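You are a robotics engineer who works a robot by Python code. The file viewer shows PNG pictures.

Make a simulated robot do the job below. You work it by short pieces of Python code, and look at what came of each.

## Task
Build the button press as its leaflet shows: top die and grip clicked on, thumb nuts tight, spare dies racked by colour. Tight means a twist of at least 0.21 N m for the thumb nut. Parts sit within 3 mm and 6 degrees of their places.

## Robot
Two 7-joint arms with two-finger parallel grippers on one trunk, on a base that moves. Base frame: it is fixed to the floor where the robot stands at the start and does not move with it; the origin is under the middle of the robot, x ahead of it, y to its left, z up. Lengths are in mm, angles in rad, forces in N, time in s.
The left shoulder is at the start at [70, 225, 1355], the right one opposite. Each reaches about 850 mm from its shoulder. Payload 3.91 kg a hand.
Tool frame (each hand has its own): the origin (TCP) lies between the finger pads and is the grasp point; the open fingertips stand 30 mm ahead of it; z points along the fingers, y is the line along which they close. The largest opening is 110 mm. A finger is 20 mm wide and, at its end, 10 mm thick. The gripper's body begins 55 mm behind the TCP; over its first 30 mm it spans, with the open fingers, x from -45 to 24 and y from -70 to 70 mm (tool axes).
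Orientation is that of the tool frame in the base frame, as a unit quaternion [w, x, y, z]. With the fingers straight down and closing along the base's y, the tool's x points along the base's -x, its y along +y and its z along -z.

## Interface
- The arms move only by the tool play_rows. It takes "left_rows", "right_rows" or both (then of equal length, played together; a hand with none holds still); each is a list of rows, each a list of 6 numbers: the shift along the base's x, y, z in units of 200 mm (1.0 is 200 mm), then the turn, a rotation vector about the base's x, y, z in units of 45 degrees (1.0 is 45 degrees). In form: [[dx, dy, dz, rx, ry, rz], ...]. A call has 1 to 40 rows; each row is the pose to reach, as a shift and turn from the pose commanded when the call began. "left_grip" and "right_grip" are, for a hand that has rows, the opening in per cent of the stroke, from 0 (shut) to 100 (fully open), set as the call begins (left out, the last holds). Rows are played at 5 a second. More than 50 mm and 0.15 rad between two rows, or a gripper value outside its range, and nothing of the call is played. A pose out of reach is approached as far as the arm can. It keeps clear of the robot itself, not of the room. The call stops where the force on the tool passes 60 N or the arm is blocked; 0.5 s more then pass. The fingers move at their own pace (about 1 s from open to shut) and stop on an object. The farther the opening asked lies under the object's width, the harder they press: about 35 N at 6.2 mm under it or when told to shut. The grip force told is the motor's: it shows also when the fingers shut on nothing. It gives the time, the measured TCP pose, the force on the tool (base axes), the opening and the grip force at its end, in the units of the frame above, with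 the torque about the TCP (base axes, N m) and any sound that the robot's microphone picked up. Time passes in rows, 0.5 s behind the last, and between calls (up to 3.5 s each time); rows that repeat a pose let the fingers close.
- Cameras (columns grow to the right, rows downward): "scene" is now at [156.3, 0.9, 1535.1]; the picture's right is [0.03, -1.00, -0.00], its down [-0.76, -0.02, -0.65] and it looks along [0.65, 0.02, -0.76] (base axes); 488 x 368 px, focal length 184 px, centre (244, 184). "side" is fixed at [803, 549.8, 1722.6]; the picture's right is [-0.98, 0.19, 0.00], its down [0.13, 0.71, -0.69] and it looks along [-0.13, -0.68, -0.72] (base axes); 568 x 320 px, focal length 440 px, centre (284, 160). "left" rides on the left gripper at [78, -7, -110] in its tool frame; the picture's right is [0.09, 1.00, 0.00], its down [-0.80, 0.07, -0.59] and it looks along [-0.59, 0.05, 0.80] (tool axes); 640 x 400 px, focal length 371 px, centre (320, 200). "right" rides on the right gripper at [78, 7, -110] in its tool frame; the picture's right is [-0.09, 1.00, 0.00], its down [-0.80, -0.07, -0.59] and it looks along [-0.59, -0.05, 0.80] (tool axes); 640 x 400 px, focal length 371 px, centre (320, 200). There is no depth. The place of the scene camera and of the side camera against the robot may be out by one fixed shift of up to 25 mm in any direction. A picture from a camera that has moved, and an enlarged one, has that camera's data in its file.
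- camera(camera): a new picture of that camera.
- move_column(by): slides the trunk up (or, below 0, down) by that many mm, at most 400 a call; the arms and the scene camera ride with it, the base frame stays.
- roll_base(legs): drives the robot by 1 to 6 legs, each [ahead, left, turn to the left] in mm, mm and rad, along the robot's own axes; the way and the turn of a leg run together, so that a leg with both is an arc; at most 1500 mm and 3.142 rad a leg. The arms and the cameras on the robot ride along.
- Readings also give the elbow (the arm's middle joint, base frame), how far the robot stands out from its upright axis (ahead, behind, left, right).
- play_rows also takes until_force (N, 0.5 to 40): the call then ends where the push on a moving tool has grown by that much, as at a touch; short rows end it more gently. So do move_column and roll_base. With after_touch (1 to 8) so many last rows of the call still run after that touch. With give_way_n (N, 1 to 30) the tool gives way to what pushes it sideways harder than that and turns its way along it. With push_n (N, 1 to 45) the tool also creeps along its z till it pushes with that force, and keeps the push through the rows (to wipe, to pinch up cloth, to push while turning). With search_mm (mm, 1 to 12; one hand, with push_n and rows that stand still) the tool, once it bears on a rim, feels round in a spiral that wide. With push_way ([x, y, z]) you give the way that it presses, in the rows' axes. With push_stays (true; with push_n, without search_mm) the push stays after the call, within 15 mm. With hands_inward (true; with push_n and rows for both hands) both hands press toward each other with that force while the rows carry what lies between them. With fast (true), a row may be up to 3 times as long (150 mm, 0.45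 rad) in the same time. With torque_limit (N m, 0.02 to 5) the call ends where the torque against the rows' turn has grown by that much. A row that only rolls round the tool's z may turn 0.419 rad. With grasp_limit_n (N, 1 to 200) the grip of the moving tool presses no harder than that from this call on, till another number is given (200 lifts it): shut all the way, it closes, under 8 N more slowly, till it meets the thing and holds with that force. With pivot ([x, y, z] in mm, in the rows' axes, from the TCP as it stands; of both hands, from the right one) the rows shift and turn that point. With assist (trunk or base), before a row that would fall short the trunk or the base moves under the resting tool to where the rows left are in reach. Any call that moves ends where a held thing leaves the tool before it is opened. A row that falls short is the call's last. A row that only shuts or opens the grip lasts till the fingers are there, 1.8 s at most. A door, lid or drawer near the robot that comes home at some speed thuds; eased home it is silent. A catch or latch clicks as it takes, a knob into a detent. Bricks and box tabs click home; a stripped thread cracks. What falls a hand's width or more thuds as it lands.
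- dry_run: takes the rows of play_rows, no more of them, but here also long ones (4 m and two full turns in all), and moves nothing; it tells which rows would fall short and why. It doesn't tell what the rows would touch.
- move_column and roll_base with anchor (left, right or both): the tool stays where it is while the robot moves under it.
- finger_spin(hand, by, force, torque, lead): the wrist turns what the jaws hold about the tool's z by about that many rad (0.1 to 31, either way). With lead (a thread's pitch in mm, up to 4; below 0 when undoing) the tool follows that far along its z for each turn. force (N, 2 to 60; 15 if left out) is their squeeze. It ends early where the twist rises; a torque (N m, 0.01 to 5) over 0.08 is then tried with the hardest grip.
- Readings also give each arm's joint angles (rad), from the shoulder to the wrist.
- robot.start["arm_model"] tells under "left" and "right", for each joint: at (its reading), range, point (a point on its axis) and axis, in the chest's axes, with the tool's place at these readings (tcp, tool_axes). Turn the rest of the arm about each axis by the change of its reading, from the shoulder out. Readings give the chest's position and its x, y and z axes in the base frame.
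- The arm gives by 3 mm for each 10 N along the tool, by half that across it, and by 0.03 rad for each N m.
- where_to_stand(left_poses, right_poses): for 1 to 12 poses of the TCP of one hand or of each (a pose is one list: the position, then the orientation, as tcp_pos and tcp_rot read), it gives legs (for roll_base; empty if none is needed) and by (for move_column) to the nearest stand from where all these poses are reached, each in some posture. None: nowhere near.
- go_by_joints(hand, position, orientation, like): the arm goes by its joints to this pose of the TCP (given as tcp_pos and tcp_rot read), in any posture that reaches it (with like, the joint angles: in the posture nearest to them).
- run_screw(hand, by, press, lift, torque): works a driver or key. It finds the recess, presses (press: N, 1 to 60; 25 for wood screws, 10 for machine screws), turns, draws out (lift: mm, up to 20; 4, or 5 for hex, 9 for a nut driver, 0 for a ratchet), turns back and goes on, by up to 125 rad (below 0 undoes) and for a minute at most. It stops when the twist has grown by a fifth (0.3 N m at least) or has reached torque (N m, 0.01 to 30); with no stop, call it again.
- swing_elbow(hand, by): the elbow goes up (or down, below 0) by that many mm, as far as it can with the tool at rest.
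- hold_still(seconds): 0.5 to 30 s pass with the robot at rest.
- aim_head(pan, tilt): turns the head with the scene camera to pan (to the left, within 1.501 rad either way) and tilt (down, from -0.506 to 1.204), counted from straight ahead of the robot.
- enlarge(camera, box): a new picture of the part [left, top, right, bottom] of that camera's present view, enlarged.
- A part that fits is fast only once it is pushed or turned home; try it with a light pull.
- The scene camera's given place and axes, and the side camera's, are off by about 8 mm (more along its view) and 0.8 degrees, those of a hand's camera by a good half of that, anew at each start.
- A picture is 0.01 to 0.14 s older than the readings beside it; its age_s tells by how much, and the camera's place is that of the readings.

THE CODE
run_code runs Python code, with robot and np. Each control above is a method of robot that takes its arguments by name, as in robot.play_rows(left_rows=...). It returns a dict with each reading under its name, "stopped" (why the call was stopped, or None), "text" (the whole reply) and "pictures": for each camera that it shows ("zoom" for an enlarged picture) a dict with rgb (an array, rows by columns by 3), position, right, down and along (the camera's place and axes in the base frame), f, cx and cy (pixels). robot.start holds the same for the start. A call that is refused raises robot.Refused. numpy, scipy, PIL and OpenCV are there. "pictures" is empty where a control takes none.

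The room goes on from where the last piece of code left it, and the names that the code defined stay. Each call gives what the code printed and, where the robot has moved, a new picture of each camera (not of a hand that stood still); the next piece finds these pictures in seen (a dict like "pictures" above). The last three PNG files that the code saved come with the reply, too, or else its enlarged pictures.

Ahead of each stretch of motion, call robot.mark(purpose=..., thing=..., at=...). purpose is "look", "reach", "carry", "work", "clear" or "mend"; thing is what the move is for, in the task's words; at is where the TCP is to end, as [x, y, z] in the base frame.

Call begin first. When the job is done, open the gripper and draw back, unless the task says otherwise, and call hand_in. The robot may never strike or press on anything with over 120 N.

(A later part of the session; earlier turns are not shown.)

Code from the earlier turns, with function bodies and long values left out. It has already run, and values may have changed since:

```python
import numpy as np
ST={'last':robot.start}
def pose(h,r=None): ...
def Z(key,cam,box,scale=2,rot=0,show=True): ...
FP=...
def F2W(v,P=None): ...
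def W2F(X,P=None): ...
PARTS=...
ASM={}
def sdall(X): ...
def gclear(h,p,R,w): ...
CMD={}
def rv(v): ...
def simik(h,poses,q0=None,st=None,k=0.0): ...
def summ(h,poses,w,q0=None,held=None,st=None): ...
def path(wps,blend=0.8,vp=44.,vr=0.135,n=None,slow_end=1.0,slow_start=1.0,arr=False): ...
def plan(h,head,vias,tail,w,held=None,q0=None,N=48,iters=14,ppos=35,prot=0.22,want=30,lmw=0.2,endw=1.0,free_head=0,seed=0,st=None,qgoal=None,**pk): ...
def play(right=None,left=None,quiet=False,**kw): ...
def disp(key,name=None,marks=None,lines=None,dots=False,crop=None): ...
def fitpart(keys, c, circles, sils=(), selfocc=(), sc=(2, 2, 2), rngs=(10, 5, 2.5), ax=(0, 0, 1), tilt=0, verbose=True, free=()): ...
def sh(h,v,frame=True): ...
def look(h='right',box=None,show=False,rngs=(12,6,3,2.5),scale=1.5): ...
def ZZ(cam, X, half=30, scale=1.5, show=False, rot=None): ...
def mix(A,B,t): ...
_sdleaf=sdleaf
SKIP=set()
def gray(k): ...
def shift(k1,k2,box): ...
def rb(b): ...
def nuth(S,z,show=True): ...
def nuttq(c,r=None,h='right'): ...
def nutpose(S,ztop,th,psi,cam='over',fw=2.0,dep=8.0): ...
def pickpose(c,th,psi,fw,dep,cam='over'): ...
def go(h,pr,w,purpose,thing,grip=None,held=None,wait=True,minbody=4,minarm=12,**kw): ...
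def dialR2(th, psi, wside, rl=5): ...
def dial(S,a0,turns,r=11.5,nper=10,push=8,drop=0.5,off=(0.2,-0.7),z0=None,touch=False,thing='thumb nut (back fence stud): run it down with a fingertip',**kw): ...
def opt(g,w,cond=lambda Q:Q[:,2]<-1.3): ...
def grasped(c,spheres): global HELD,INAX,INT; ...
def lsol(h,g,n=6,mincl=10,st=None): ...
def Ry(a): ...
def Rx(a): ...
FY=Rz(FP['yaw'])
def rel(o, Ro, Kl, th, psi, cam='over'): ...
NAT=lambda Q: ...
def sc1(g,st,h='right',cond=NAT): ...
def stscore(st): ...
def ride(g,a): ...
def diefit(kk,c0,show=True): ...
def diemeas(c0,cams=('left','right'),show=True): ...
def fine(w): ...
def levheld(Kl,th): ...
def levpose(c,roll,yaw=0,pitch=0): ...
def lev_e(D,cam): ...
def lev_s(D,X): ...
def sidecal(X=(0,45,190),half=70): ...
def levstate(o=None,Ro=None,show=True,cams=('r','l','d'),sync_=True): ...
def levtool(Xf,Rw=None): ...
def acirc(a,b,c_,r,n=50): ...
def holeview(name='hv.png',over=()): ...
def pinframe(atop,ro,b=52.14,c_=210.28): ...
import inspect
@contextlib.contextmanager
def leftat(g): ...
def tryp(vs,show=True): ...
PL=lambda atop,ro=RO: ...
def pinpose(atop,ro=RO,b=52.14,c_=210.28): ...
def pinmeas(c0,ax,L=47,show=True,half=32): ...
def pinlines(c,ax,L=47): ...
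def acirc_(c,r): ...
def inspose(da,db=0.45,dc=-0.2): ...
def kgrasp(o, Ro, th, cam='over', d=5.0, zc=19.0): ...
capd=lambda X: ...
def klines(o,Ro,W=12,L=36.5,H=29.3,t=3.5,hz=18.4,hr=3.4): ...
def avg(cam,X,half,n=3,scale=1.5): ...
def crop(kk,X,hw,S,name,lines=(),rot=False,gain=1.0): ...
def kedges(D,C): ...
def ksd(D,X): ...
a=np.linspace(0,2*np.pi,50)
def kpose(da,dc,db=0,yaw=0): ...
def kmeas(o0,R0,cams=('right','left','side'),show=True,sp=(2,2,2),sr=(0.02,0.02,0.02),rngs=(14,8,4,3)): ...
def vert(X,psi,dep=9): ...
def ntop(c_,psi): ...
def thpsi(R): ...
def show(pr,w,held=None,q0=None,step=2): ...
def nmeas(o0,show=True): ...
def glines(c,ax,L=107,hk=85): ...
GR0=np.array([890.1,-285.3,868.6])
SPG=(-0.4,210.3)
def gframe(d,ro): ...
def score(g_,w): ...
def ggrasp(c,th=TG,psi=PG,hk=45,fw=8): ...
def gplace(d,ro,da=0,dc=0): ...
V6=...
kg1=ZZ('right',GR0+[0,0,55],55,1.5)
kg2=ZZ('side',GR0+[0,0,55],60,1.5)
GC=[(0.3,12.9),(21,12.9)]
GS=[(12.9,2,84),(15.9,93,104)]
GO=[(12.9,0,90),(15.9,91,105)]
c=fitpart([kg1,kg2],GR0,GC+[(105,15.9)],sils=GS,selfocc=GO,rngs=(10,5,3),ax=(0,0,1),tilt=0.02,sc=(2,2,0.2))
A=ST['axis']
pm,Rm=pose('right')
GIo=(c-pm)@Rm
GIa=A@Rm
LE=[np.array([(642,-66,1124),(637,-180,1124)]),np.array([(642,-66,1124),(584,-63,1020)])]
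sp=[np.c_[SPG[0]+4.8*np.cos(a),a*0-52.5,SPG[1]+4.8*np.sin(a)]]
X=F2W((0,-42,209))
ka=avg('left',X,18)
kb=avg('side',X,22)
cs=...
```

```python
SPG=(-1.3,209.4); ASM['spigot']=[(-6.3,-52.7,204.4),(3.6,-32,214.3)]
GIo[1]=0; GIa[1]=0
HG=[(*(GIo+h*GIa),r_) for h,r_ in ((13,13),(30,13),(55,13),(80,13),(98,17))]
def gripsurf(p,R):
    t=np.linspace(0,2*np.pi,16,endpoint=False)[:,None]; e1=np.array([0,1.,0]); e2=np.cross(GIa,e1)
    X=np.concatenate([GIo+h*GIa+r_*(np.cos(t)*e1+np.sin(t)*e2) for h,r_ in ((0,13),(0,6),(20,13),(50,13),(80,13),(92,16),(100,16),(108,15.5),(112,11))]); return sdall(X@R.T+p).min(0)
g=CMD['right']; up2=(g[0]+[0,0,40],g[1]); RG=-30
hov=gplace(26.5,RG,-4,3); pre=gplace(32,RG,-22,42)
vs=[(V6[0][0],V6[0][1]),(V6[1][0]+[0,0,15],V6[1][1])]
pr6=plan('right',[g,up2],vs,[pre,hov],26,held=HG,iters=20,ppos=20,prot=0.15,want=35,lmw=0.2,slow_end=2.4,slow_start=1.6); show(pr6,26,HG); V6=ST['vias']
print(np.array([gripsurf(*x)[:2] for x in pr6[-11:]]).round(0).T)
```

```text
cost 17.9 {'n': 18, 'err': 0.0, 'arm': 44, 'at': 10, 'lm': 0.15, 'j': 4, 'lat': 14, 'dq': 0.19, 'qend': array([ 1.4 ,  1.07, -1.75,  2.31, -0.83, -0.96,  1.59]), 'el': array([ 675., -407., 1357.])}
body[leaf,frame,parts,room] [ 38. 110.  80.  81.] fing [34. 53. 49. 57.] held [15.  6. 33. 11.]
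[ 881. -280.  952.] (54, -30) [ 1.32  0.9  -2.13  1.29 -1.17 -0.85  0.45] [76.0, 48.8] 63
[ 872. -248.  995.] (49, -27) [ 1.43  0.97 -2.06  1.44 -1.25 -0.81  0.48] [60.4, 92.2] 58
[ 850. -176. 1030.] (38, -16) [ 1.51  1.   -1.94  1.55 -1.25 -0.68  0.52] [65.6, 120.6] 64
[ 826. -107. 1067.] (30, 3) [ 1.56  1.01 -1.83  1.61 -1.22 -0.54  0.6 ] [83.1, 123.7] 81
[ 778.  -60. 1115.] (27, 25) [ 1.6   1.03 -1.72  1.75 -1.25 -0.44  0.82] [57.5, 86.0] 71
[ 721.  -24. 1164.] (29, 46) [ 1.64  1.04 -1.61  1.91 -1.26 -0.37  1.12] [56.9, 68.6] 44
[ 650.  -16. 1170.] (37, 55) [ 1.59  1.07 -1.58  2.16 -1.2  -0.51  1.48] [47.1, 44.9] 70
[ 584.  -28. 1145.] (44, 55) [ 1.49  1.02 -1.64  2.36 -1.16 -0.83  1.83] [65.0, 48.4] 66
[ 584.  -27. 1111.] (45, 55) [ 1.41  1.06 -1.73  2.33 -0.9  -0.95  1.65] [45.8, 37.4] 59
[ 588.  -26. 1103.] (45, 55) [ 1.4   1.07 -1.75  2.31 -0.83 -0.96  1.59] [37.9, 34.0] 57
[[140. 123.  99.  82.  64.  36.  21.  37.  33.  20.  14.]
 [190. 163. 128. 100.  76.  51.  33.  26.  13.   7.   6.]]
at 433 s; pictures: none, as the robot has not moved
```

```python
vs=[V6[0],(V6[1][0]+[-15,18,22],V6[1][1])]
pre=gplace(31,RG,-22,50)
pr6=path([g,up2]+vs+[pre,hov],slow_end=2.4,slow_start=1.6); print(summ('right',pr6,26))
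G_=np.array([gripsurf(*x)[:2] for x in pr6[-11:]]); print(G_.round(0).T); assert G_[:-3,0].min()>27
r=go('right',pr6,26,'carry','grip',held=HG)
kl=look('left',box=[150,0,500,250]); sidecal()
pm,Rm=pose('right'); c0=pm+Rm@GIo; A0=Rm@GIa; print(W2F(c0),np.degrees(A0@FY))
Z('rg','right',[0,0,640,260],1.5,0,show=True)
ka=avg('left',c0+A0*10,32); kb=avg('side',c0+A0*30,50)
for kk in (ka,kb): disp(kk,lines=glines(c0,A0,111,90))
```

```text
{'n': 19, 'err': 0.0, 'arm': 44, 'at': 10, 'lm': 0.14, 'j': 4, 'lat': 15, 'dq': 0.19, 'qend': array([ 1.4 ,  1.07, -1.76,  2.31, -0.83, -0.96,  1.59]), 'el': array([ 675., -407., 1357.])}
[[128. 105.  92.  86.  73.  47.  36.  44.  32.  20.  14.]
 [169. 135. 107.  86.  70.  51.  39.  30.  12.   7.   6.]]
body[leaf,frame,parts,room] [ 38. 110.  80.  80.] fing [34. 53. 49. 57.] held [15.  6. 33. 10.]
right 19 rows, dt 4.3 pos [ 589.   -25.2 1102.3] err [ 1.31  0.98 -0.96] [-0.34 -0.27  0.17]  F [-0.2 -0.2 -0.5] M [-0.02, -0.03, 0.03] w 23.8 gf 35.0 
  q [ 1.43  1.05 -1.79  2.33 -0.85 -0.97  1.62] elbow [677.3, -401.8, 1362.6] armclear [59.]
  posture off plan by 0.03
  fit: pts 226 strong 218 inl 216 rms px 0.37
   ('left', 127) [-0.9   0.8   0.99] [-0.13 -0.04  0.02]
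sync left [-0.62  0.28  0.24] [-0.02 -0.06 -0.02]
  fit: pts 148 strong 145 inl 141 rms px 0.49
   ('side', 0) [ 0.36 -0.19 -0.16] [ 0.04 -0.03 -0.02]
[ -4.2  -57.81 211.03] [  0.17 -57.29   0.34]
at 437 s; pictures: scene, right, side, rg.png, l500.png, d503.png
```

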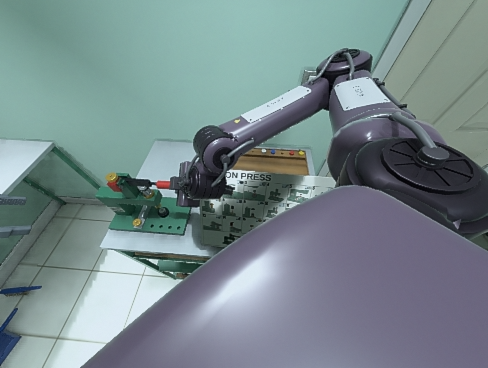

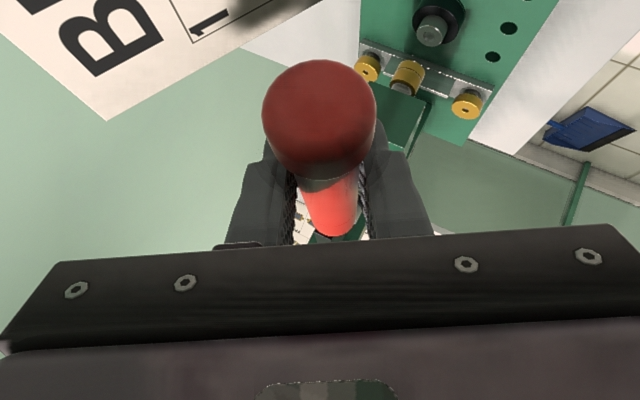

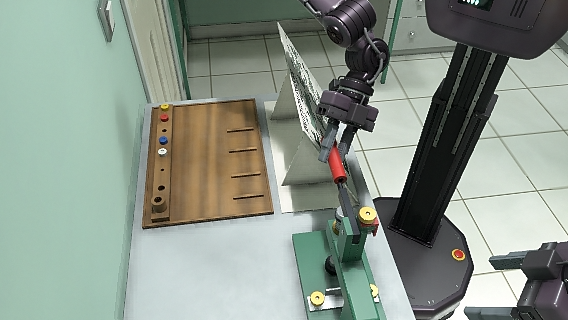

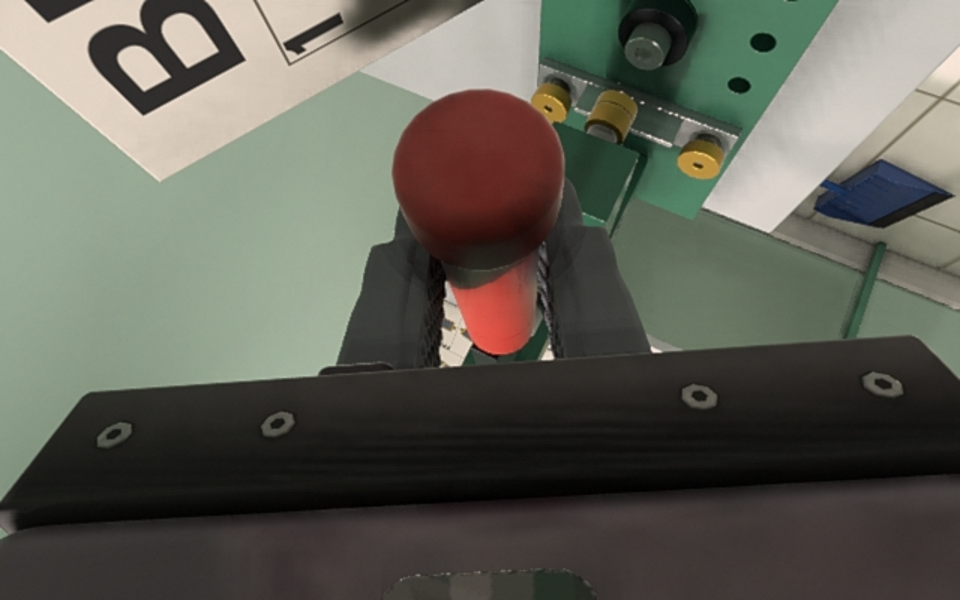

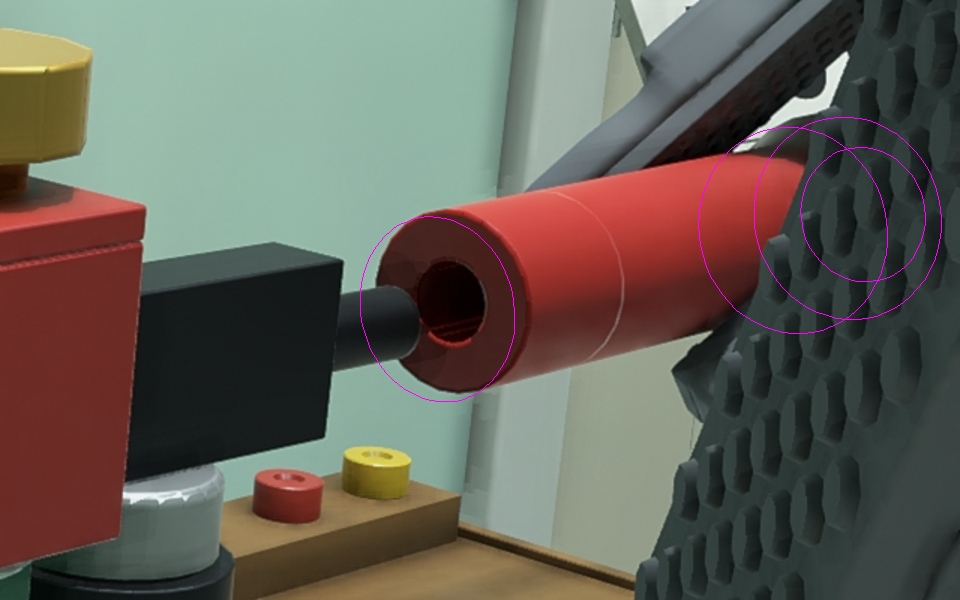

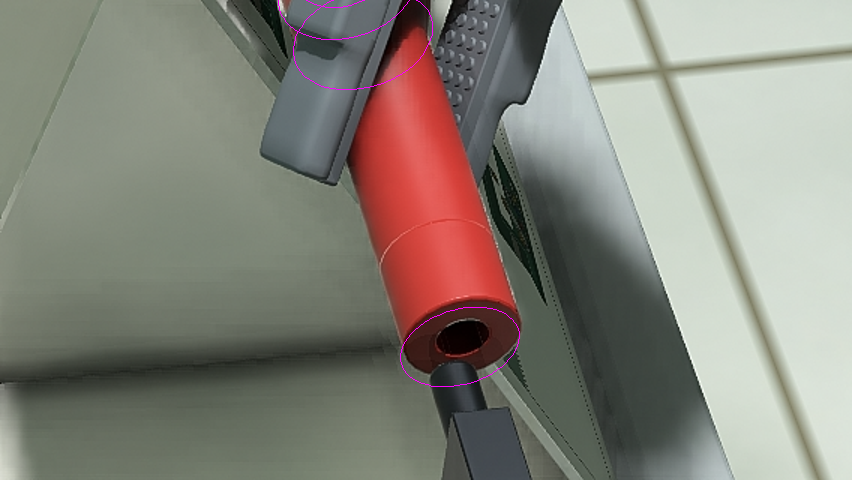

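```python
cg=F2W((-4.8,-60,212))
GC=[(0.0,5.6),(0.7,12.4)]; GS=[(12.5,2,45)]; GO=[(12.5,0.7,90)]
c=fitpart([ka,kb],cg,GC,sils=GS,selfocc=GO,rngs=(12,6,3,2.5),ax=A0,tilt=0.03,sc=(3,3,3)); A=ST['axis']; print(W2F(c),np.degrees(A@FY))
for kk in (ka,kb): disp(kk,dots=True)
```

```text
fit: pts 259 strong 259 inl 222 rms px 0.54
[ -5.13 -59.32 212.02] [  0.27 -57.29   0.67]
at 437 s; pictures: l500.png, d503.png
```

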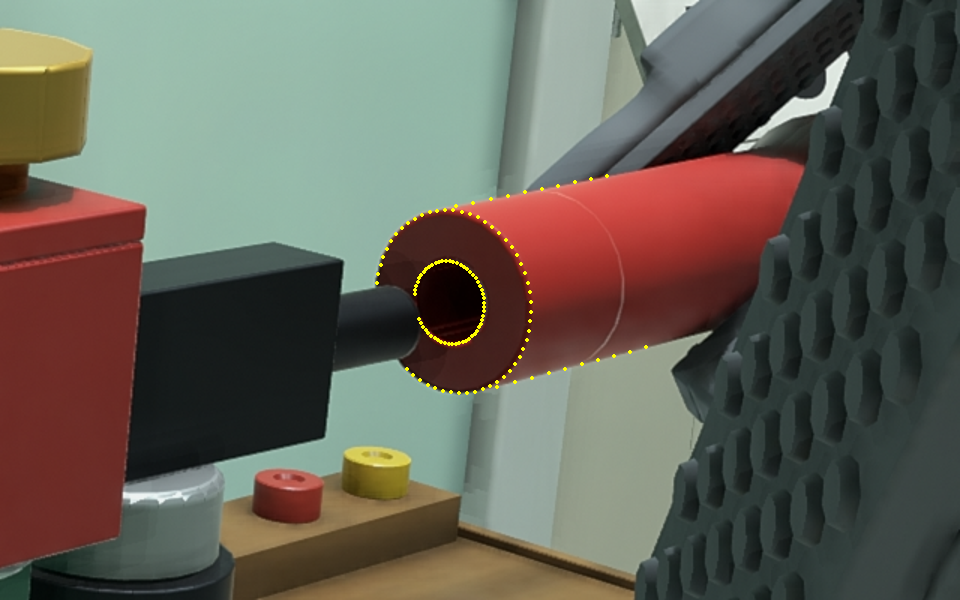

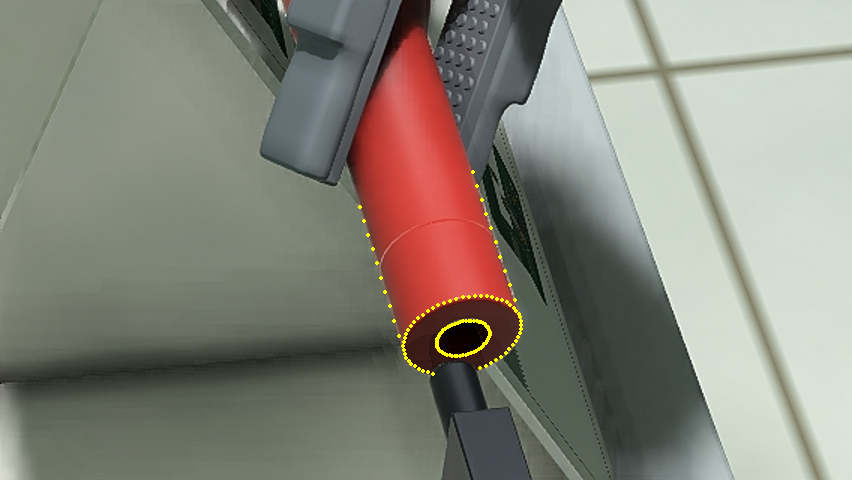

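```python
p,R=CMD['right']; pm,Rm=pose('right')
At=FY@np.array([-0.006,-1,-0.004]); At/=np.linalg.norm(At); dR=rv(np.cross(A,At))
tg=(p+(dR-np.eye(3))@(pm-c)+(F2W((-1.3,-54.8,209.3))-c),dR@R)
ps=path([CMD['right'],tg],vp=4); print(len(ps),gripsurf(*tg))
robot.mark(purpose='carry',thing='grip',at=tg[0].tolist())
r=play(right=ps); d=pose('right')[0]-pm
def gmeas(c0,A0,show=True):
    kl=look('left',box=[150,0,500,250]); sidecal(); ka=avg('left',c0+A0*5,28,n=2); kb=avg('side',c0+A0*20,40,n=2)
    c=fitpart([ka,kb],c0,[(0.7,12.4),(21.3,12.5)],sils=GS,selfocc=GO,rngs=(12,6,3,2.5),ax=A0,tilt=0.02,sc=(2,2,2)); A=ST['axis']; print('mouth',W2F(c),np.degrees(A@FY))
    if show:
        for kk in (ka,kb): disp(kk,dots=True)
    return c,A
c,A=gmeas(F2W((-1.3,-54.8,209.3)),At)
```

```text
3 [ 11.48   1.38 226.07 212.2 ]
right 3 rows, dt 1.5 pos [ 591.9  -21.6 1099.2] err [ 0.89  0.11 -0.15] [-0.34  0.08  0.11]  F [-0.2  1.2 -0.1] M [0.01, 0.04, 0.02] w 23.8 gf 35.3 
  q [ 1.42  1.05 -1.8   2.31 -0.79 -0.98  1.59] elbow [677.7, -402.9, 1362.0] armclear [57.]
  fit: pts 226 strong 218 inl 214 rms px 0.39
   ('left', 128) [-0.65  0.73  0.78] [-0.11 -0.03  0.  ]
sync left [ 0.1   0.29 -0.21] [-0.    0.02  0.01]
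  fit: pts 148 strong 145 inl 139 rms px 0.49
   ('side', 0) [ 0.38 -0.2  -0.17] [ 0.03 -0.03 -0.02]
  fit: pts 207 strong 203 inl 180 rms px 0.54
mouth [ -0.99 -54.93 208.84] [ -0.81 -57.29   0.05]
at 439 s; pictures: scene, right, side, l507.png, d509.png
```

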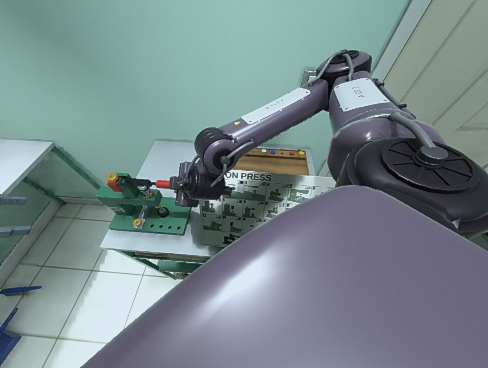

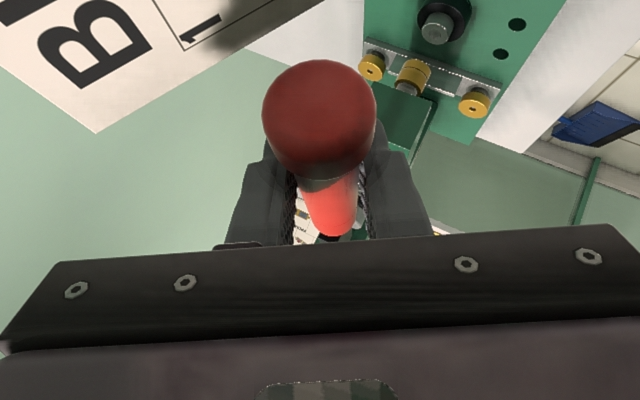

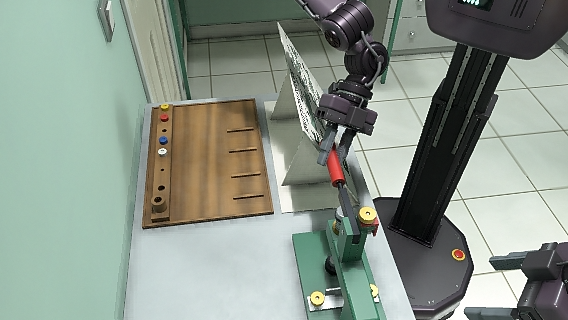

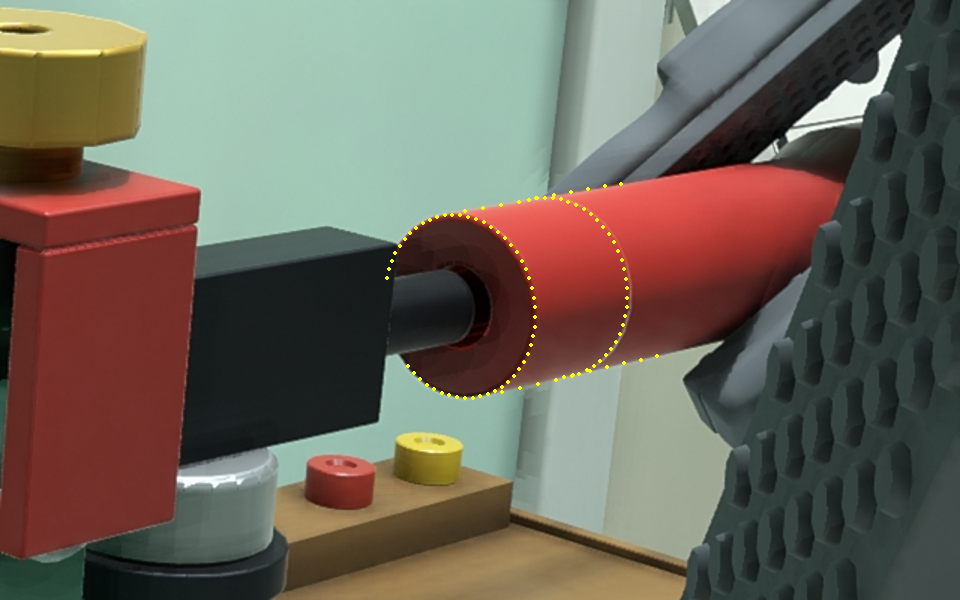

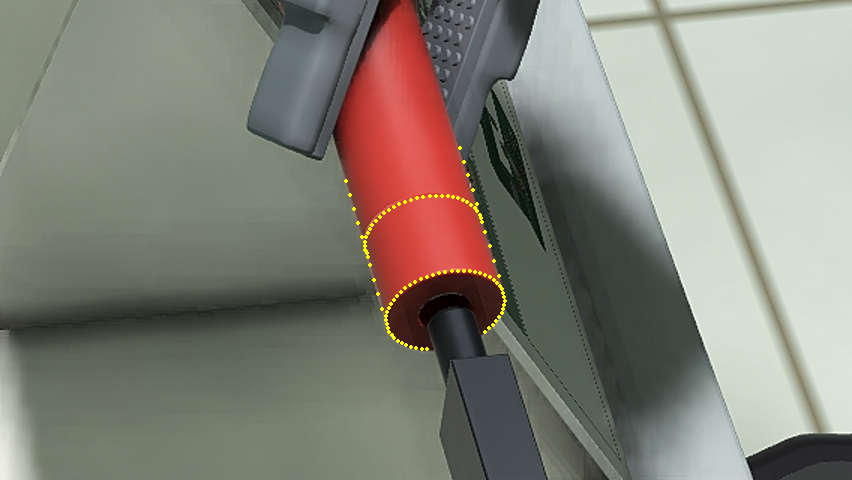

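```python
pm=pose('right')[0].copy()
ps=[sh('right',(-0.35+0.008*b_,b_,0.6)) for b_ in (1.2,3,5.5,9,12.5,16,19,21.5,23.5,25)]
robot.mark(purpose='work',thing='grip',at=ps[-1][0].tolist())
r=play(right=ps,until_force=7); d=pose('right')[0]-pm; print('went',d@FY)
c,A=gmeas(c+d,A)
```

```text
right 10 rows, dt 2.4 pos [ 591.8    2.1 1099.5] err [ 0.17 -1.19 -0.43] [-0.24 -0.07 -0.02]  F [ 0.1 -1.8  0. ] M [0.04, -0.01, 0.1] w 23.8 gf 34.7 
  q [ 1.41  0.96 -1.76  2.24 -0.86 -0.97  1.65] elbow [681.9, -376.8, 1356.2] armclear [56.]
  >> None ['heard: snap']
went [-0.74 23.69  0.3 ]
  fit: pts 224 strong 219 inl 215 rms px 0.38
   ('left', 129) [-0.53  0.65  0.77] [-0.12 -0.02 -0.01]
sync left [-0.03 -0.28  0.22] [ 0.01 -0.    0.01]
  fit: pts 148 strong 144 inl 139 rms px 0.48
   ('side', 0) [ 0.35 -0.17 -0.15] [ 0.04 -0.03 -0.02]
  fit: pts 175 strong 171 inl 157 rms px 0.56
mouth [ -0.96 -30.98 209.78] [ -1.16 -57.28   0.05]
at 441 s; pictures: scene, right, side, l513.png, d515.png
```

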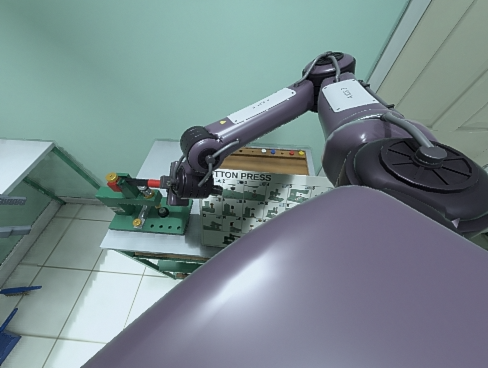

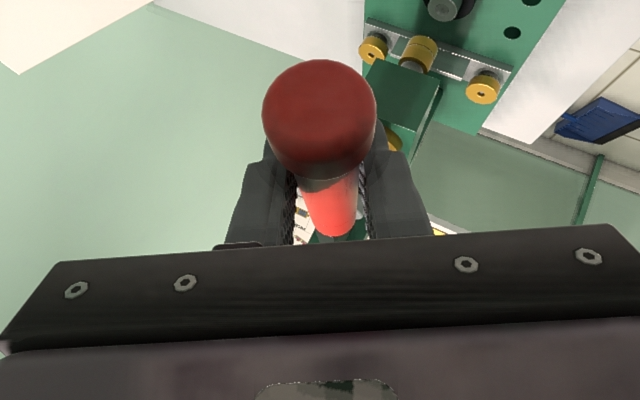

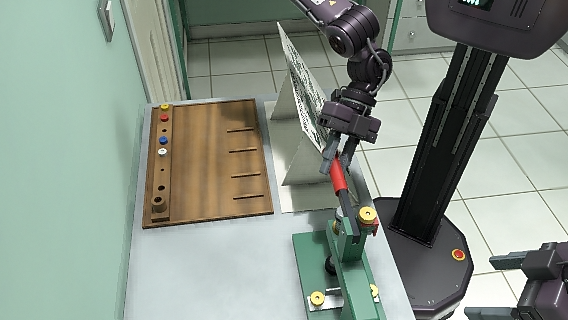

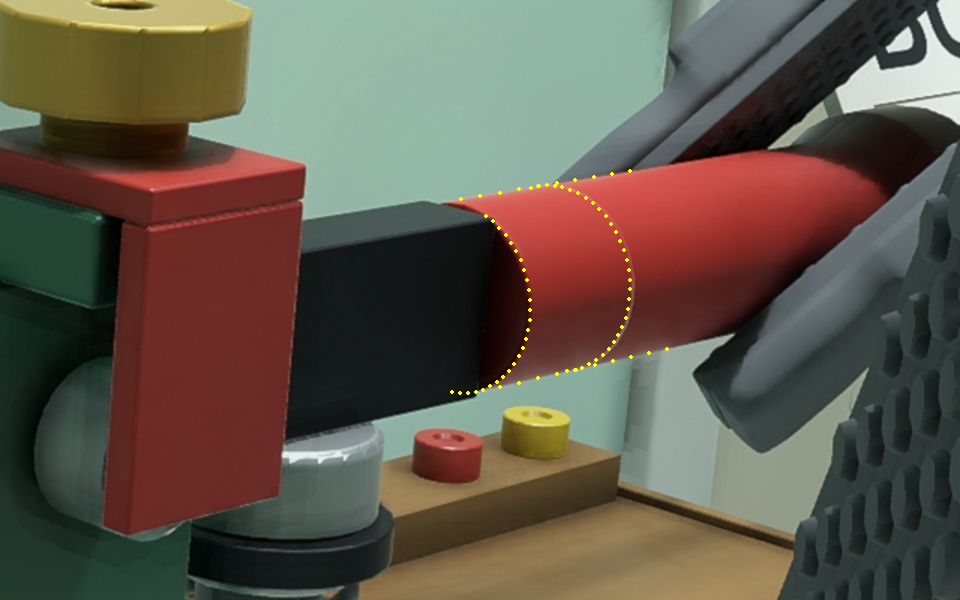

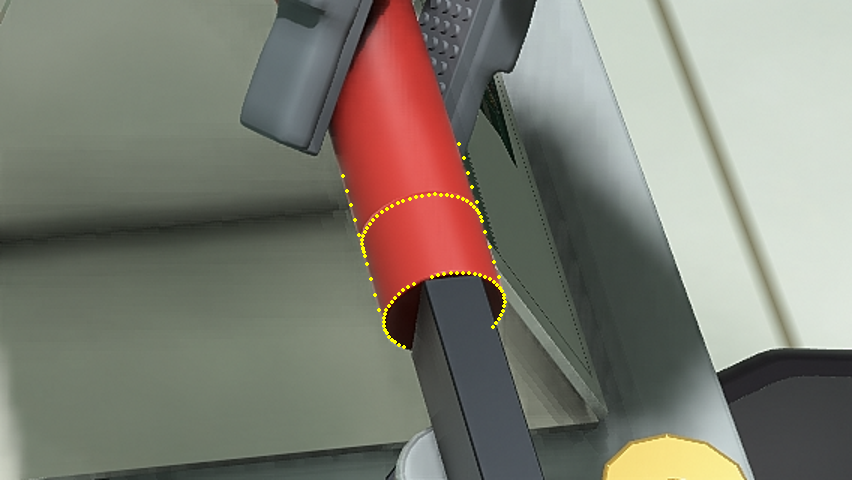

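```python
g0=CMD['right']; pm=pose('right')[0].copy()
ps=[sh('right',(0,-b_,0)) for b_ in (1.6,3.2,3.2,3.2)]
r=play(right=ps); CMD['right']=ps[-1]; d=pose('right')[0]-pm; print('went',d@FY)
c,A=gmeas(c+d,A,show=False); disp(ZZ('left',c,20,1.5))
```

```text
right 4 rows, dt 0.8 pos [ 591.5    0.5 1100. ] err [-0.06  0.52  0.11] [-0.29  0.05 -0.09]  F [-0.2  0.2 -2. ] M [0.01, -0.02, -0.08] w 23.8 gf 34.7 
  q [ 1.41  0.96 -1.76  2.24 -0.87 -0.98  1.66] elbow [676.7, -378.8, 1355.3] armclear [56.]
  >> None ['left_mean force: [0.01, 0.2, 0.33]', 'right_mean force: [0.27, 0.26, -0.91]']
went [-0.26 -1.61  0.5 ]
  fit: pts 226 strong 220 inl 216 rms px 0.38
   ('left', 130) [-0.61  0.66  0.7 ] [-0.11 -0.03 -0.01]
sync left [-0.12  0.37 -0.32] [-0.02  0.01 -0.01]
  fit: pts 148 strong 146 inl 141 rms px 0.5
   ('side', 0) [ 0.38 -0.18 -0.19] [ 0.04 -0.03 -0.02]
  fit: pts 183 strong 182 inl 161 rms px 0.52
mouth [ -0.98 -31.94 209.88] [ -1.24 -57.28   0.04]
at 442 s; pictures: scene, side, l522.png
```

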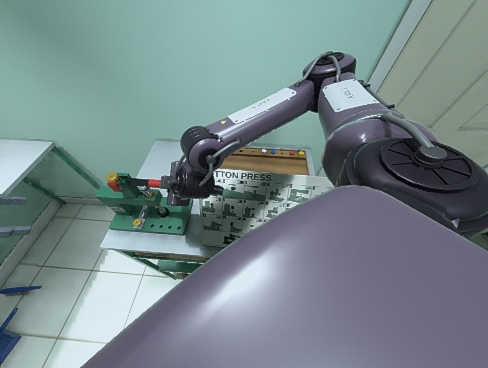

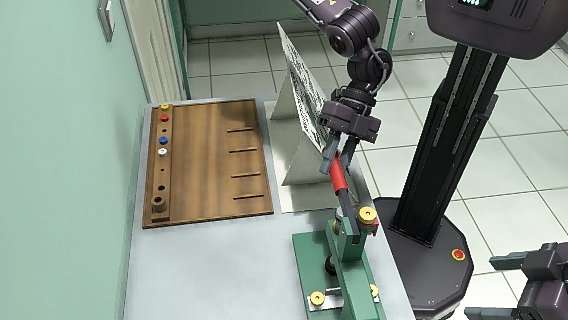

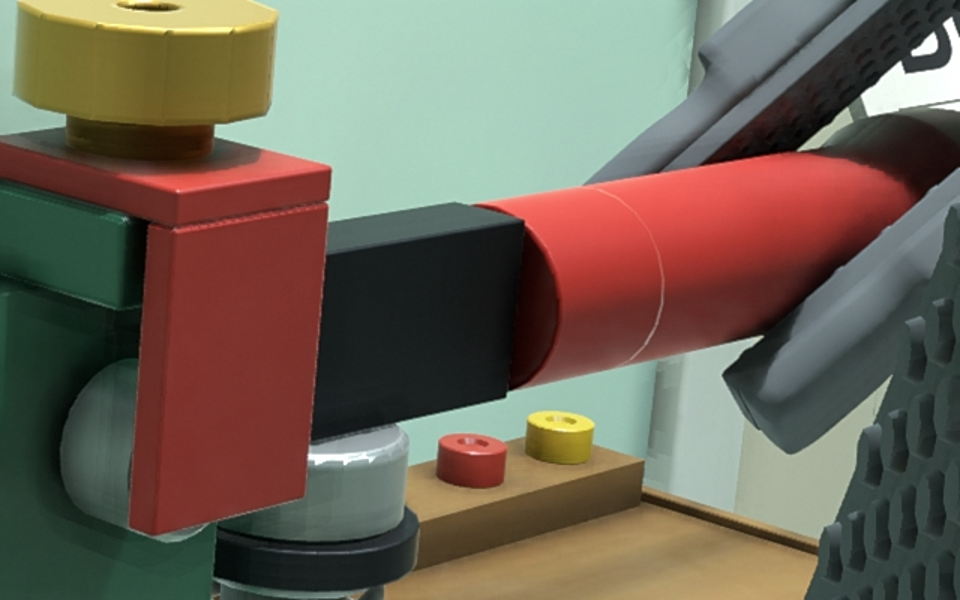

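```python
pm=pose('right')[0].copy()
ps=[sh('right',(0,-b_,-0.2)) for b_ in (1.4,2.4,2.4,2.4)]
r=play(right=ps); CMD['right']=ps[-1]; d=pose('right')[0]-pm; print('went',d@FY)
c,A=gmeas(c+d,A,show=False); disp(ZZ('left',c,20,1.5)); disp(ZZ('side',c,20,1.5))
```

```text
right 4 rows, dt 0.9 pos [ 591.1   -1.5 1101. ] err [-0.39  0.92  1.31] [-0.21  0.09  0.03]  F [0.7 1.8 0.2] M [0.04, -0.03, -0.01] w 23.8 gf 35.0 
  q [ 1.41  0.97 -1.76  2.25 -0.85 -0.97  1.65] elbow [679.9, -378.7, 1355.5] armclear [56.]
  >> None ['left_mean force: [-0.3, 0.08, 0.12]', 'right_mean force: [0.27, 1.95, -1.33]']
went [-0.35 -2.01  1.  ]
  fit: pts 226 strong 220 inl 214 rms px 0.35
   ('left', 131) [-0.27  0.89  0.77] [-0.13 -0.01 -0.01]
sync left [-0.12  0.34 -0.11] [-0.02 -0.02  0.02]
  fit: pts 148 strong 144 inl 140 rms px 0.49
   ('side', 0) [ 0.36 -0.19 -0.17] [ 0.04 -0.03 -0.02]
  fit: pts 185 strong 181 inl 161 rms px 0.55
mouth [ -1.34 -33.77 209.84] [ -1.06 -57.29  -0.05]
at 443 s; pictures: scene, side, l529.png, d530.png
```

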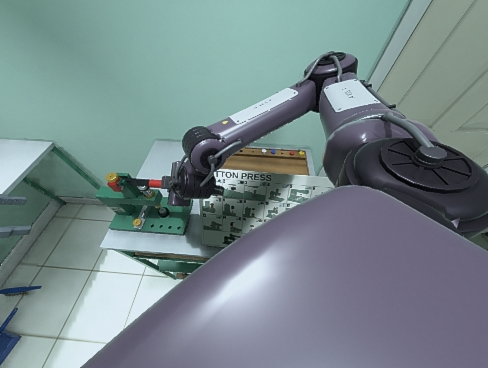

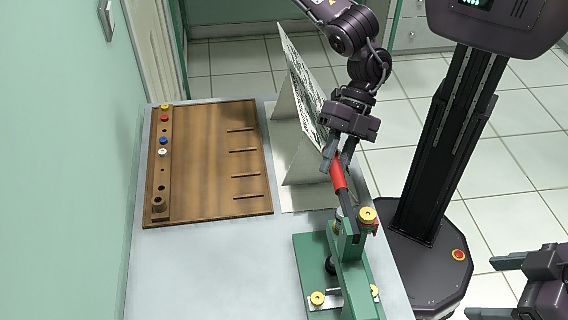

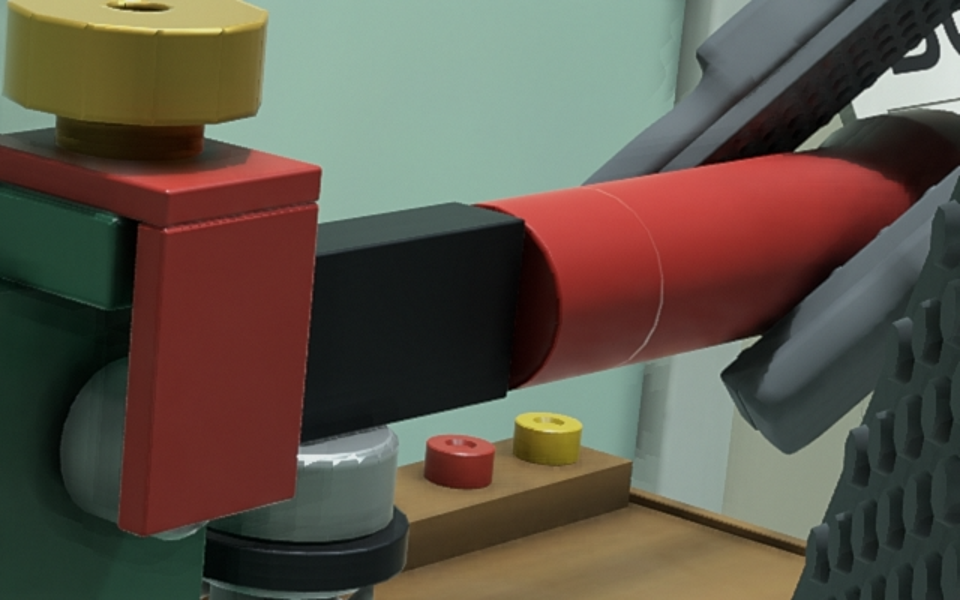

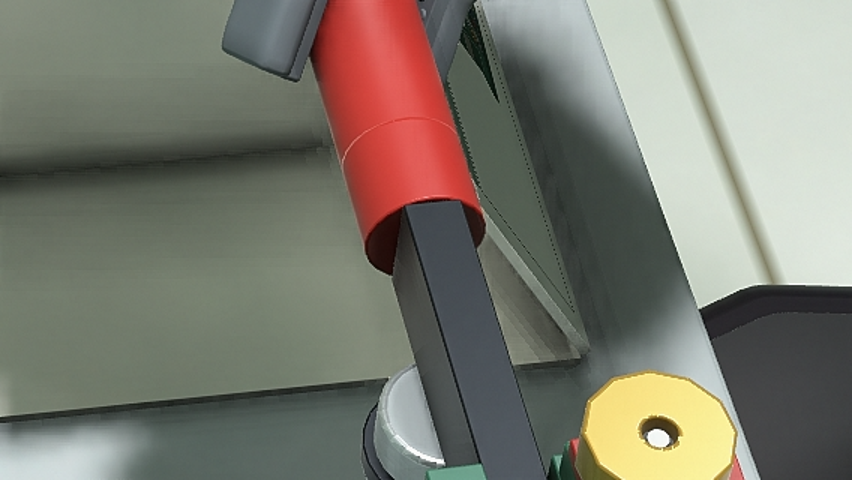

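```python
ASM.pop('spigot'); ASM['grip']=[(-15,-124,194),(12.5,-31,223)]; ASM['knob']=[(-19,-146,189),(15,-122,226)]
RB={'red':FP['rb0'],'blue':FP['rb0']-FP['rdb'],'yellow':FP['rb0']-2*FP['rdb'],'white':FP['rb0']-3*FP['rdb']}
def dpick(n,th,psi,dep=9.5,fw=0,c=None): return pickpose(np.r_[PARTS[n][:2],896.3] if c is None else c,th,psi,fw,dep)
def dplace(n,th,psi,dc=0,dep=9.5,fw=0): return pickpose(F2W((FP['ra'],RB[n],12.3+dc)),th,psi,fw,dep)
order=['white','yellow','blue','red']
for n in order:
    print('==',n,RB[n]); SKIP.add(n)
    for th in (25,35):
        for psi in (-30,0,30,60,90):
            print('  pick',th,psi,score(dpick(n,th,psi),32))
    SKIP.clear()
for i,n in enumerate(order):
    print('==',n)
    for th in (25,35):
        for psi in (-20,0,20,40,60,80):
            print('  place',th,psi,score(dplace(n,th,psi),28),'| up',score(dplace(n,th,psi,22),22)[:16])
    ASM['r'+n]=(FP['ra'],RB[n],11,0,12.3)
for n in order: ASM.pop('r'+n)
```

```text
== white -74.09154981674739
  pick 25 -30 b26 f3 c63 l0.46 [ 1.3  0.9 -2.1  0.8 -0.9 -0.1 -0.1]
  pick 25 0 b23 f3 c62 l0.54 [ 1.3  1.1 -2.   1.  -0.6 -0.1 -0.6]
  pick 25 30 b19 f3 c61 l0.42 [ 1.3  1.2 -2.1  1.1 -0.4  0.1 -1.1]
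  pick 25 60 b19 f3 c59 l0.51 [ 1.   0.4  1.6  0.6  1.  -0.8  0.6]
  pick 25 90 b9 f3 c17 l0.18 [ 0.9  0.6  1.2  0.2  0.6 -1.2  0.8]
  pick 35 -30 b55 f3 c62 l0.42 [ 1.3  0.9 -2.1  0.9 -0.8 -0.3  0. ]
  pick 35 0 b57 f3 c63 l0.41 [ 1.3  1.2 -2.2  1.2 -0.4 -0.4 -0.6]
  pick 35 30 b48 f3 c55 l0.35 [ 1.3  1.3 -2.2  1.2 -0.1 -0.  -1.1]
  pick 35 60 b27 f3 c64 l0.54 [ 1.   0.4  1.8  0.7  0.9 -0.9  0.5]
  pick 35 90 b9 f3 c16 l0.13 [ 0.9  0.9 -1.8  0.2 -0.3  1.1 -2.2]
== yellow -40.04922063151878
  pick 25 -30 b26 f3 c60 l0.63 [ 0.1  1.2 -0.3  0.9 -0.8 -0.5 -0.9]
  pick 25 0 b23 f3 c80 l0.77 [-0.2  1.2 -0.1  1.  -0.7 -0.2 -1.4]
  pick 25 30 b19 f3 c85 l0.77 [-0.2  1.2 -0.2  0.9 -0.7  0.1 -1.9]
  pick 25 60 b19 f3 c43 l0.61 [ 0.7  1.3 -1.6  0.6 -0.3  0.7 -1.9]
  pick 25 90 -
  pick 35 -30 b55 f3 c63 l0.81 [ 0.1  1.3 -0.6  1.1 -0.7 -0.6 -0.6]
  pick 35 0 b57 f3 c80 l0.68 [-0.5  1.3 -0.1  1.2 -0.3 -0.3 -1.2]
  pick 35 30 b48 f3 c97 l0.71 [-0.4  1.4 -0.4  1.1 -0.2  0.2 -1.5]
  pick 35 60 b27 f3 c63 l0.60 [ 0.3  1.3 -1.1  0.6 -0.2  0.8 -2. ]
  pick 35 90 -
== blue -6.006891446290158
  pick 25 -30 b26 f3 c66 l0.42 [ 1.3  1.  -2.1  0.9 -0.8 -0.1 -0.1]
  pick 25 0 b23 f3 c60 l0.44 [ 1.3  1.2 -2.1  1.1 -0.5 -0.1 -0.7]
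  pick 25 30 b19 f3 c55 l0.42 [ 1.3  1.3 -2.1  1.1 -0.3  0.1 -1.2]
  pick 25 60 b19 f3 c54 l0.43 [ 1.2  1.2 -2.1  0.9 -0.3  0.5 -1.6]
  pick 25 90 b10 f3 c17 l0.20 [ 0.9  0.7  1.2  0.2  0.5 -1.2  0.8]
  pick 35 -30 b55 f3 c64 l0.45 [ 1.3  1.  -2.1  1.  -0.8 -0.4 -0. ]
  pick 35 0 b57 f3 c56 l0.39 [ 1.3  1.3 -2.2  1.2 -0.4 -0.3 -0.6]
  pick 35 30 b48 f3 c61 l1.14 [ 0.2  1.3 -0.8  1.2 -0.3 -0.1 -1.5]
  pick 35 60 b27 f3 c46 l0.40 [ 1.1  1.3 -2.2  0.9  0.1  0.5 -1.5]
  pick 35 90 -
== red 28.03543773893846
  pick 25 -30 b27 f3 c59 l0.41 [ 1.3  1.2 -2.2  1.  -0.7 -0.1 -0.2]
  pick 25 0 b24 f3 c67 l0.80 [ 0.1  1.3 -0.5  1.1 -0.7 -0.2 -1.2]
  pick 25 30 b19 f3 c73 l0.90 [ 0.1  1.3 -0.6  1.  -0.6  0.1 -1.6]
  pick 25 60 b20 f3 c45 l0.32 [ 1.1  1.3 -2.2  0.8 -0.   0.6 -1.6]
  pick 25 90 -
  pick 35 -30 b53 f3 c55 l0.45 [ 1.3  1.2 -2.1  1.1 -0.7 -0.4 -0.2]
  pick 35 0 b57 f3 c69 l0.97 [-0.2  1.3 -0.4  1.2 -0.4 -0.3 -1.1]
  pick 35 30 b48 f3 c82 l0.78 [-0.4  1.3 -0.2  1.1 -0.3  0.1 -1.6]
  pick 35 60 b27 f3 c63 l0.72 [ 0.2  1.3 -0.9  0.8 -0.3  0.6 -2. ]
  pick 35 90 -
== white
  place 25 -20 b0 f3 c56 l0.27 [ 0.4  0.2 -0.9  1.4  0.  -1.7 -1.2] | up b-3 f25 c68 l0.2
  place 25 0 b0 f3 c57 l0.38 [ 0.4  0.2 -1.1  1.4  1.  -1.6 -2.3] | up b-3 f25 c49 l0.3
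  place 25 20 b0 f3 c63 l0.55 [ 0.2  0.3 -1.   1.6  0.8 -1.4 -2.5] | up b-7 f25 c57 l0.4
  place 25 40 b0 f3 c50 l0.42 [ 0.1  0.3 -0.7  1.7  0.4 -1.3 -2.6] | up b-7 f25 c50 l0.3
  place 25 60 b1 f3 c28 l0.21 [-0.1  0.2 -0.5  1.8 -0.  -1.2 -2.8] | up b-2 f25 c28 l0.2
  place 25 80 b3 f3 c2 l0.08 [-0.1  0.1 -0.2  1.7 -0.5 -1.2 -2.9] | up b3 f25 c2 l0.08 
  place 35 -20 b29 f3 c54 l0.20 [ 0.5  0.2 -1.1  1.4  0.  -1.8 -1. ] | up b29 f25 c52 l0.1
  place 35 0 b31 f3 c46 l0.31 [ 0.6  0.2 -1.5  1.4  1.2 -1.7 -2.1] | up b31 f25 c43 l0.2
  place 35 20 b25 f3 c49 l0.33 [ 0.4  0.3 -1.3  1.5  1.1 -1.4 -2.5] | up b25 f25 c96 l0.2
  place 35 40 b14 f3 c55 l0.42 [ 0.1  0.4 -1.   1.7  0.7 -1.2 -2.6] | up b18 f25 c62 l0.3
  place 35 60 b0 f3 c50 l0.35 [-0.1  0.4 -0.6  1.8  0.1 -1.  -2.7] | up b7 f25 c50 l0.35
  place 35 80 b-0 f3 c23 l0.15 [-0.2  0.2 -0.3  1.8 -0.4 -0.9 -2.9] | up b-0 f25 c23 l0.2
== yellow
  place 25 -20 b0 f-3 c61 l0.29 [ 0.5  0.1 -0.9  1.3  0.1 -1.7 -1.2] | up b-3 f13 c57 l0.2
  place 25 0 b0 f-1 c65 l0.43 [ 0.4  0.1 -1.1  1.3  1.  -1.6 -2.3] | up b-3 f13 c56 l0.3
  place 25 20 b0 f0 c67 l0.57 [ 0.3  0.2 -0.9  1.5  0.6 -1.4 -2.3] | up b-7 f13 c66 l0.4
  place 25 40 b0 f3 c54 l0.48 [ 0.2  0.2 -0.8  1.6  0.3 -1.3 -2.5] | up b-3 f17 c54 l0.4
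  place 25 60 b6 f3 c28 l0.21 [ 0.   0.1 -0.5  1.7  0.  -1.2 -2.8] | up b6 f22 c28 l0.21
  place 25 80 b3 f3 c1 l0.01 [-0.  -0.1 -0.2  1.6 -0.2 -1.2  3. ] | up b3 f25 c1 l0.01 
  place 35 -20 b29 f-3 c69 l0.24 [ 0.5  0.1 -1.1  1.2  0.  -1.8 -1. ] | up b29 f13 c65 l0.1
  place 35 0 b31 f-1 c65 l0.38 [ 0.6  0.1 -1.4  1.2  1.1 -1.6 -2.1] | up b31 f13 c47 l0.3
  place 35 20 b25 f-1 c65 l0.40 [ 0.4  0.2 -1.2  1.4  1.1 -1.4 -2.5] | up b25 f13 c53 l0.3
  place 35 40 b18 f3 c62 l0.41 [ 1.4  0.3 -2.2  1.6 -0.9 -0.8 -0.1] | up b18 f17 c68 l0.4
  place 35 60 b15 f3 c45 l0.35 [ 0.   0.3 -0.7  1.7  0.1 -1.  -2.7] | up b15 f22 c45 l0.3
  place 35 80 b12 f3 c8 l0.08 [-0.1  0.2 -0.3  1.7 -0.4 -0.9 -2.9] | up b8 f25 c8 l0.08 
== blue
  place 25 -20 b4 f-3 c50 l0.34 [ 0.5  0.  -0.8  1.1 -0.1 -1.7 -1. ] | up b5 f13 c49 l0.29
  place 25 0 b-3 f-1 c63 l0.44 [ 0.5  0.1 -0.9  1.3  0.2 -1.6 -1.6] | up b0 f13 c63 l0.40
  place 25 20 b-2 f0 c68 l0.53 [ 0.4  0.1 -0.9  1.4  0.4 -1.4 -2.1] | up b1 f13 c68 l0.52
  place 25 40 b-4 f3 c54 l0.48 [ 0.3  0.1 -0.8  1.5  0.3 -1.3 -2.5] | up b-2 f17 c54 l0.4
  place 25 60 b4 f3 c32 l0.21 [ 0.1  0.1 -0.5  1.5  0.  -1.2 -2.8] | up b5 f16 c32 l0.21
  place 25 80 b-0 f3 c3 l0.05 [ 1.6  0.2 -2.5  1.5 -0.3 -0.2 -0.8] | up b-6 f8 c4 l0.03 
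  place 35 -20 b28 f-3 c75 l0.31 [ 0.6 -0.1 -1.2  0.9  0.7 -1.7 -1.6] | up b28 f13 c79 l0.2
  place 35 0 b29 f-1 c76 l0.43 [ 0.6  0.  -1.3  1.1  0.8 -1.6 -2. ] | up b30 f13 c82 l0.3
  place 35 20 b25 f-1 c68 l0.53 [ 0.4  0.1 -1.2  1.3  0.8 -1.4 -2.3] | up b25 f13 c67 l0.4
  place 35 40 b21 f3 c64 l0.48 [ 0.3  0.2 -1.   1.5  0.6 -1.2 -2.5] | up b21 f17 c75 l0.4
  place 35 60 b17 f3 c45 l0.35 [ 0.1  0.2 -0.7  1.6  0.1 -1.  -2.7] | up b17 f19 c46 l0.3
  place 35 80 b10 f3 c6 l0.08 [ 0.   0.1 -0.4  1.6 -0.3 -0.9 -2.9] | up b8 f15 c7 l0.08 
== red
  place 25 -20 b4 f-3 c46 l0.30 [ 0.6 -0.1 -0.9  0.9 -0.1 -1.6 -1.1] | up b6 f13 c47 l0.32
  place 25 0 b-0 f-1 c53 l0.38 [ 0.6 -0.  -0.9  1.1  0.2 -1.5 -1.6] | up b-0 f12 c54 l0.4
  place 25 20 b-3 f0 c57 l0.43 [ 0.5  0.  -0.9  1.2  0.4 -1.4 -2.1] | up b-3 f10 c57 l0.4
  place 25 40 b-5 f3 c54 l0.49 [ 0.4  0.1 -0.8  1.3  0.1 -1.3 -2.3] | up b-5 f7 c54 l0.50
  place 25 60 b-10 f3 c32 l0.28 [ 0.3  0.  -0.6  1.4  0.  -1.2 -2.7] | up b-14 f10 c32 l0.
  place 25 80 b-17 f3 c3 l0.11 [ 1.6  0.1 -2.5  1.4 -0.4 -0.2 -0.8] | up b-19 f8 c4 l0.07
  place 35 -20 b16 f-3 c63 l0.25 [ 0.7 -0.2 -1.   0.8 -0.1 -1.6 -1. ] | up b14 f12 c51 l0.2
  place 35 0 b15 f-1 c63 l0.42 [ 0.7  0.  -1.1  1.1 -0.1 -1.6 -1.2] | up b13 f12 c80 l0.4
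  place 35 20 b15 f-1 c73 l0.48 [ 0.5  0.1 -1.2  1.2  0.6 -1.4 -2.1] | up b13 f11 c74 l0.4
  place 35 40 b16 f3 c70 l0.48 [ 1.3  0.1 -2.1  1.3 -0.9 -0.7 -0.2] | up b12 f10 c75 l0.5
  place 35 60 b1 f3 c48 l0.35 [ 0.2  0.2 -0.7  1.5  0.1 -1.  -2.7] | up b-6 f13 c48 l0.3
  place 35 80 b-7 f3 c5 l0.08 [ 0.1  0.1 -0.4  1.5 -0.3 -0.9 -2.9] | up b-17 f11 c5 l0.0
at 443 s; pictures: none, as the robot has not moved
```

```python
TD=36
def tray_trip(g,b1,n,vs,psi=35,w=34,**kw):
    D=dpick(n,TD,psi); hv=(D[0]+[0,0,20],D[1]); pre=(D[0]+[0,0,50],D[1])
    kw.setdefault('iters',20); kw.setdefault('ppos',25); kw.setdefault('prot',0.15); kw.setdefault('want',35)
    return plan('right',[g]+b1,vs(D),[pre,hv],w,lmw=0.2,slow_end=1.8,slow_start=1.6,**kw)
g=sh('right',(0,2.3,0)); b1=(g[0]-g[1][:,2]*48,g[1])
SKIP.update(['grip','knob'])
pr7=tray_trip(g,[b1],'white',lambda D:[(np.array([640,-20,1200.]),mix(g[1],D[1],0.3)),(np.array([830,-130,1100.]),mix(g[1],D[1],0.8))]); SKIP.clear()
show(pr7,34); print([gclear('right',*x,34)[1][1].round(1) for x in pr7[:7]])
qd=simik('right',pr7)[0][-1]
```

```text
cost 12.2 {'n': 20, 'err': 0.0, 'arm': 48, 'at': 17, 'lm': 0.17, 'j': 4, 'lat': 1, 'dq': 0.23, 'qend': array([ 1.26,  1.33, -2.1 ,  1.23, -0.15, -0.  , -1.25]), 'el': array([ 648., -489., 1352.])}
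body[leaf,frame,parts,room] [43. 30. 73. 49.] fing [50. -2. 11. 37.]
[ 586.   -7. 1108.] (46, 55) [ 1.42  0.99 -1.74  2.27 -0.9  -0.96  1.68] [30.3, -1.8] 58
[ 601.   -9. 1150.] (44, 55) [ 1.52  1.01 -1.65  2.29 -1.11 -0.8   1.7 ] [56.5, 2.8] 70
[ 668.   28. 1188.] (41, 54) [ 1.63  0.97 -1.61  2.04 -1.14 -0.54  1.3 ] [58.0, 62.3] 71
[ 723.   13. 1190.] (38, 52) [ 1.67  1.04 -1.64  1.92 -1.11 -0.43  0.88] [72.0, 97.5] 53
[ 770.  -49. 1160.] (36, 50) [ 1.65  1.23 -1.7   1.93 -1.   -0.39  0.43] [76.7, 98.9] 74
[ 816. -112. 1129.] (35, 46) [ 1.63  1.39 -1.77  1.88 -0.89 -0.34 -0.04] [108.3, 135.2] 56
[ 858. -170. 1091.] (35, 42) [ 1.57  1.49 -1.84  1.78 -0.74 -0.28 -0.48] [123.9, 145.7] 64
[ 896. -221. 1041.] (35, 39) [ 1.49  1.5  -1.93  1.63 -0.55 -0.2  -0.88] [88.3, 100.4] 66
[ 933. -272.  990.] (36, 36) [ 1.39  1.45 -2.02  1.43 -0.35 -0.09 -1.19] [59.8, 56.4] 57
[ 951. -295.  948.] (36, 35) [ 1.29  1.36 -2.09  1.26 -0.18 -0.01 -1.27] [48.9, 21.7] 48
[ 951. -295.  937.] (36, 35) [ 1.26  1.33 -2.1   1.23 -0.15 -0.   -1.25] [48.9, 11.5] 49
[np.float64(-1.8), np.float64(2.8), np.float64(2.8), np.float64(29.2), np.float64(62.3), np.float64(90.2), np.float64(107.0)]
at 443 s; pictures: none, as the robot has not moved
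```

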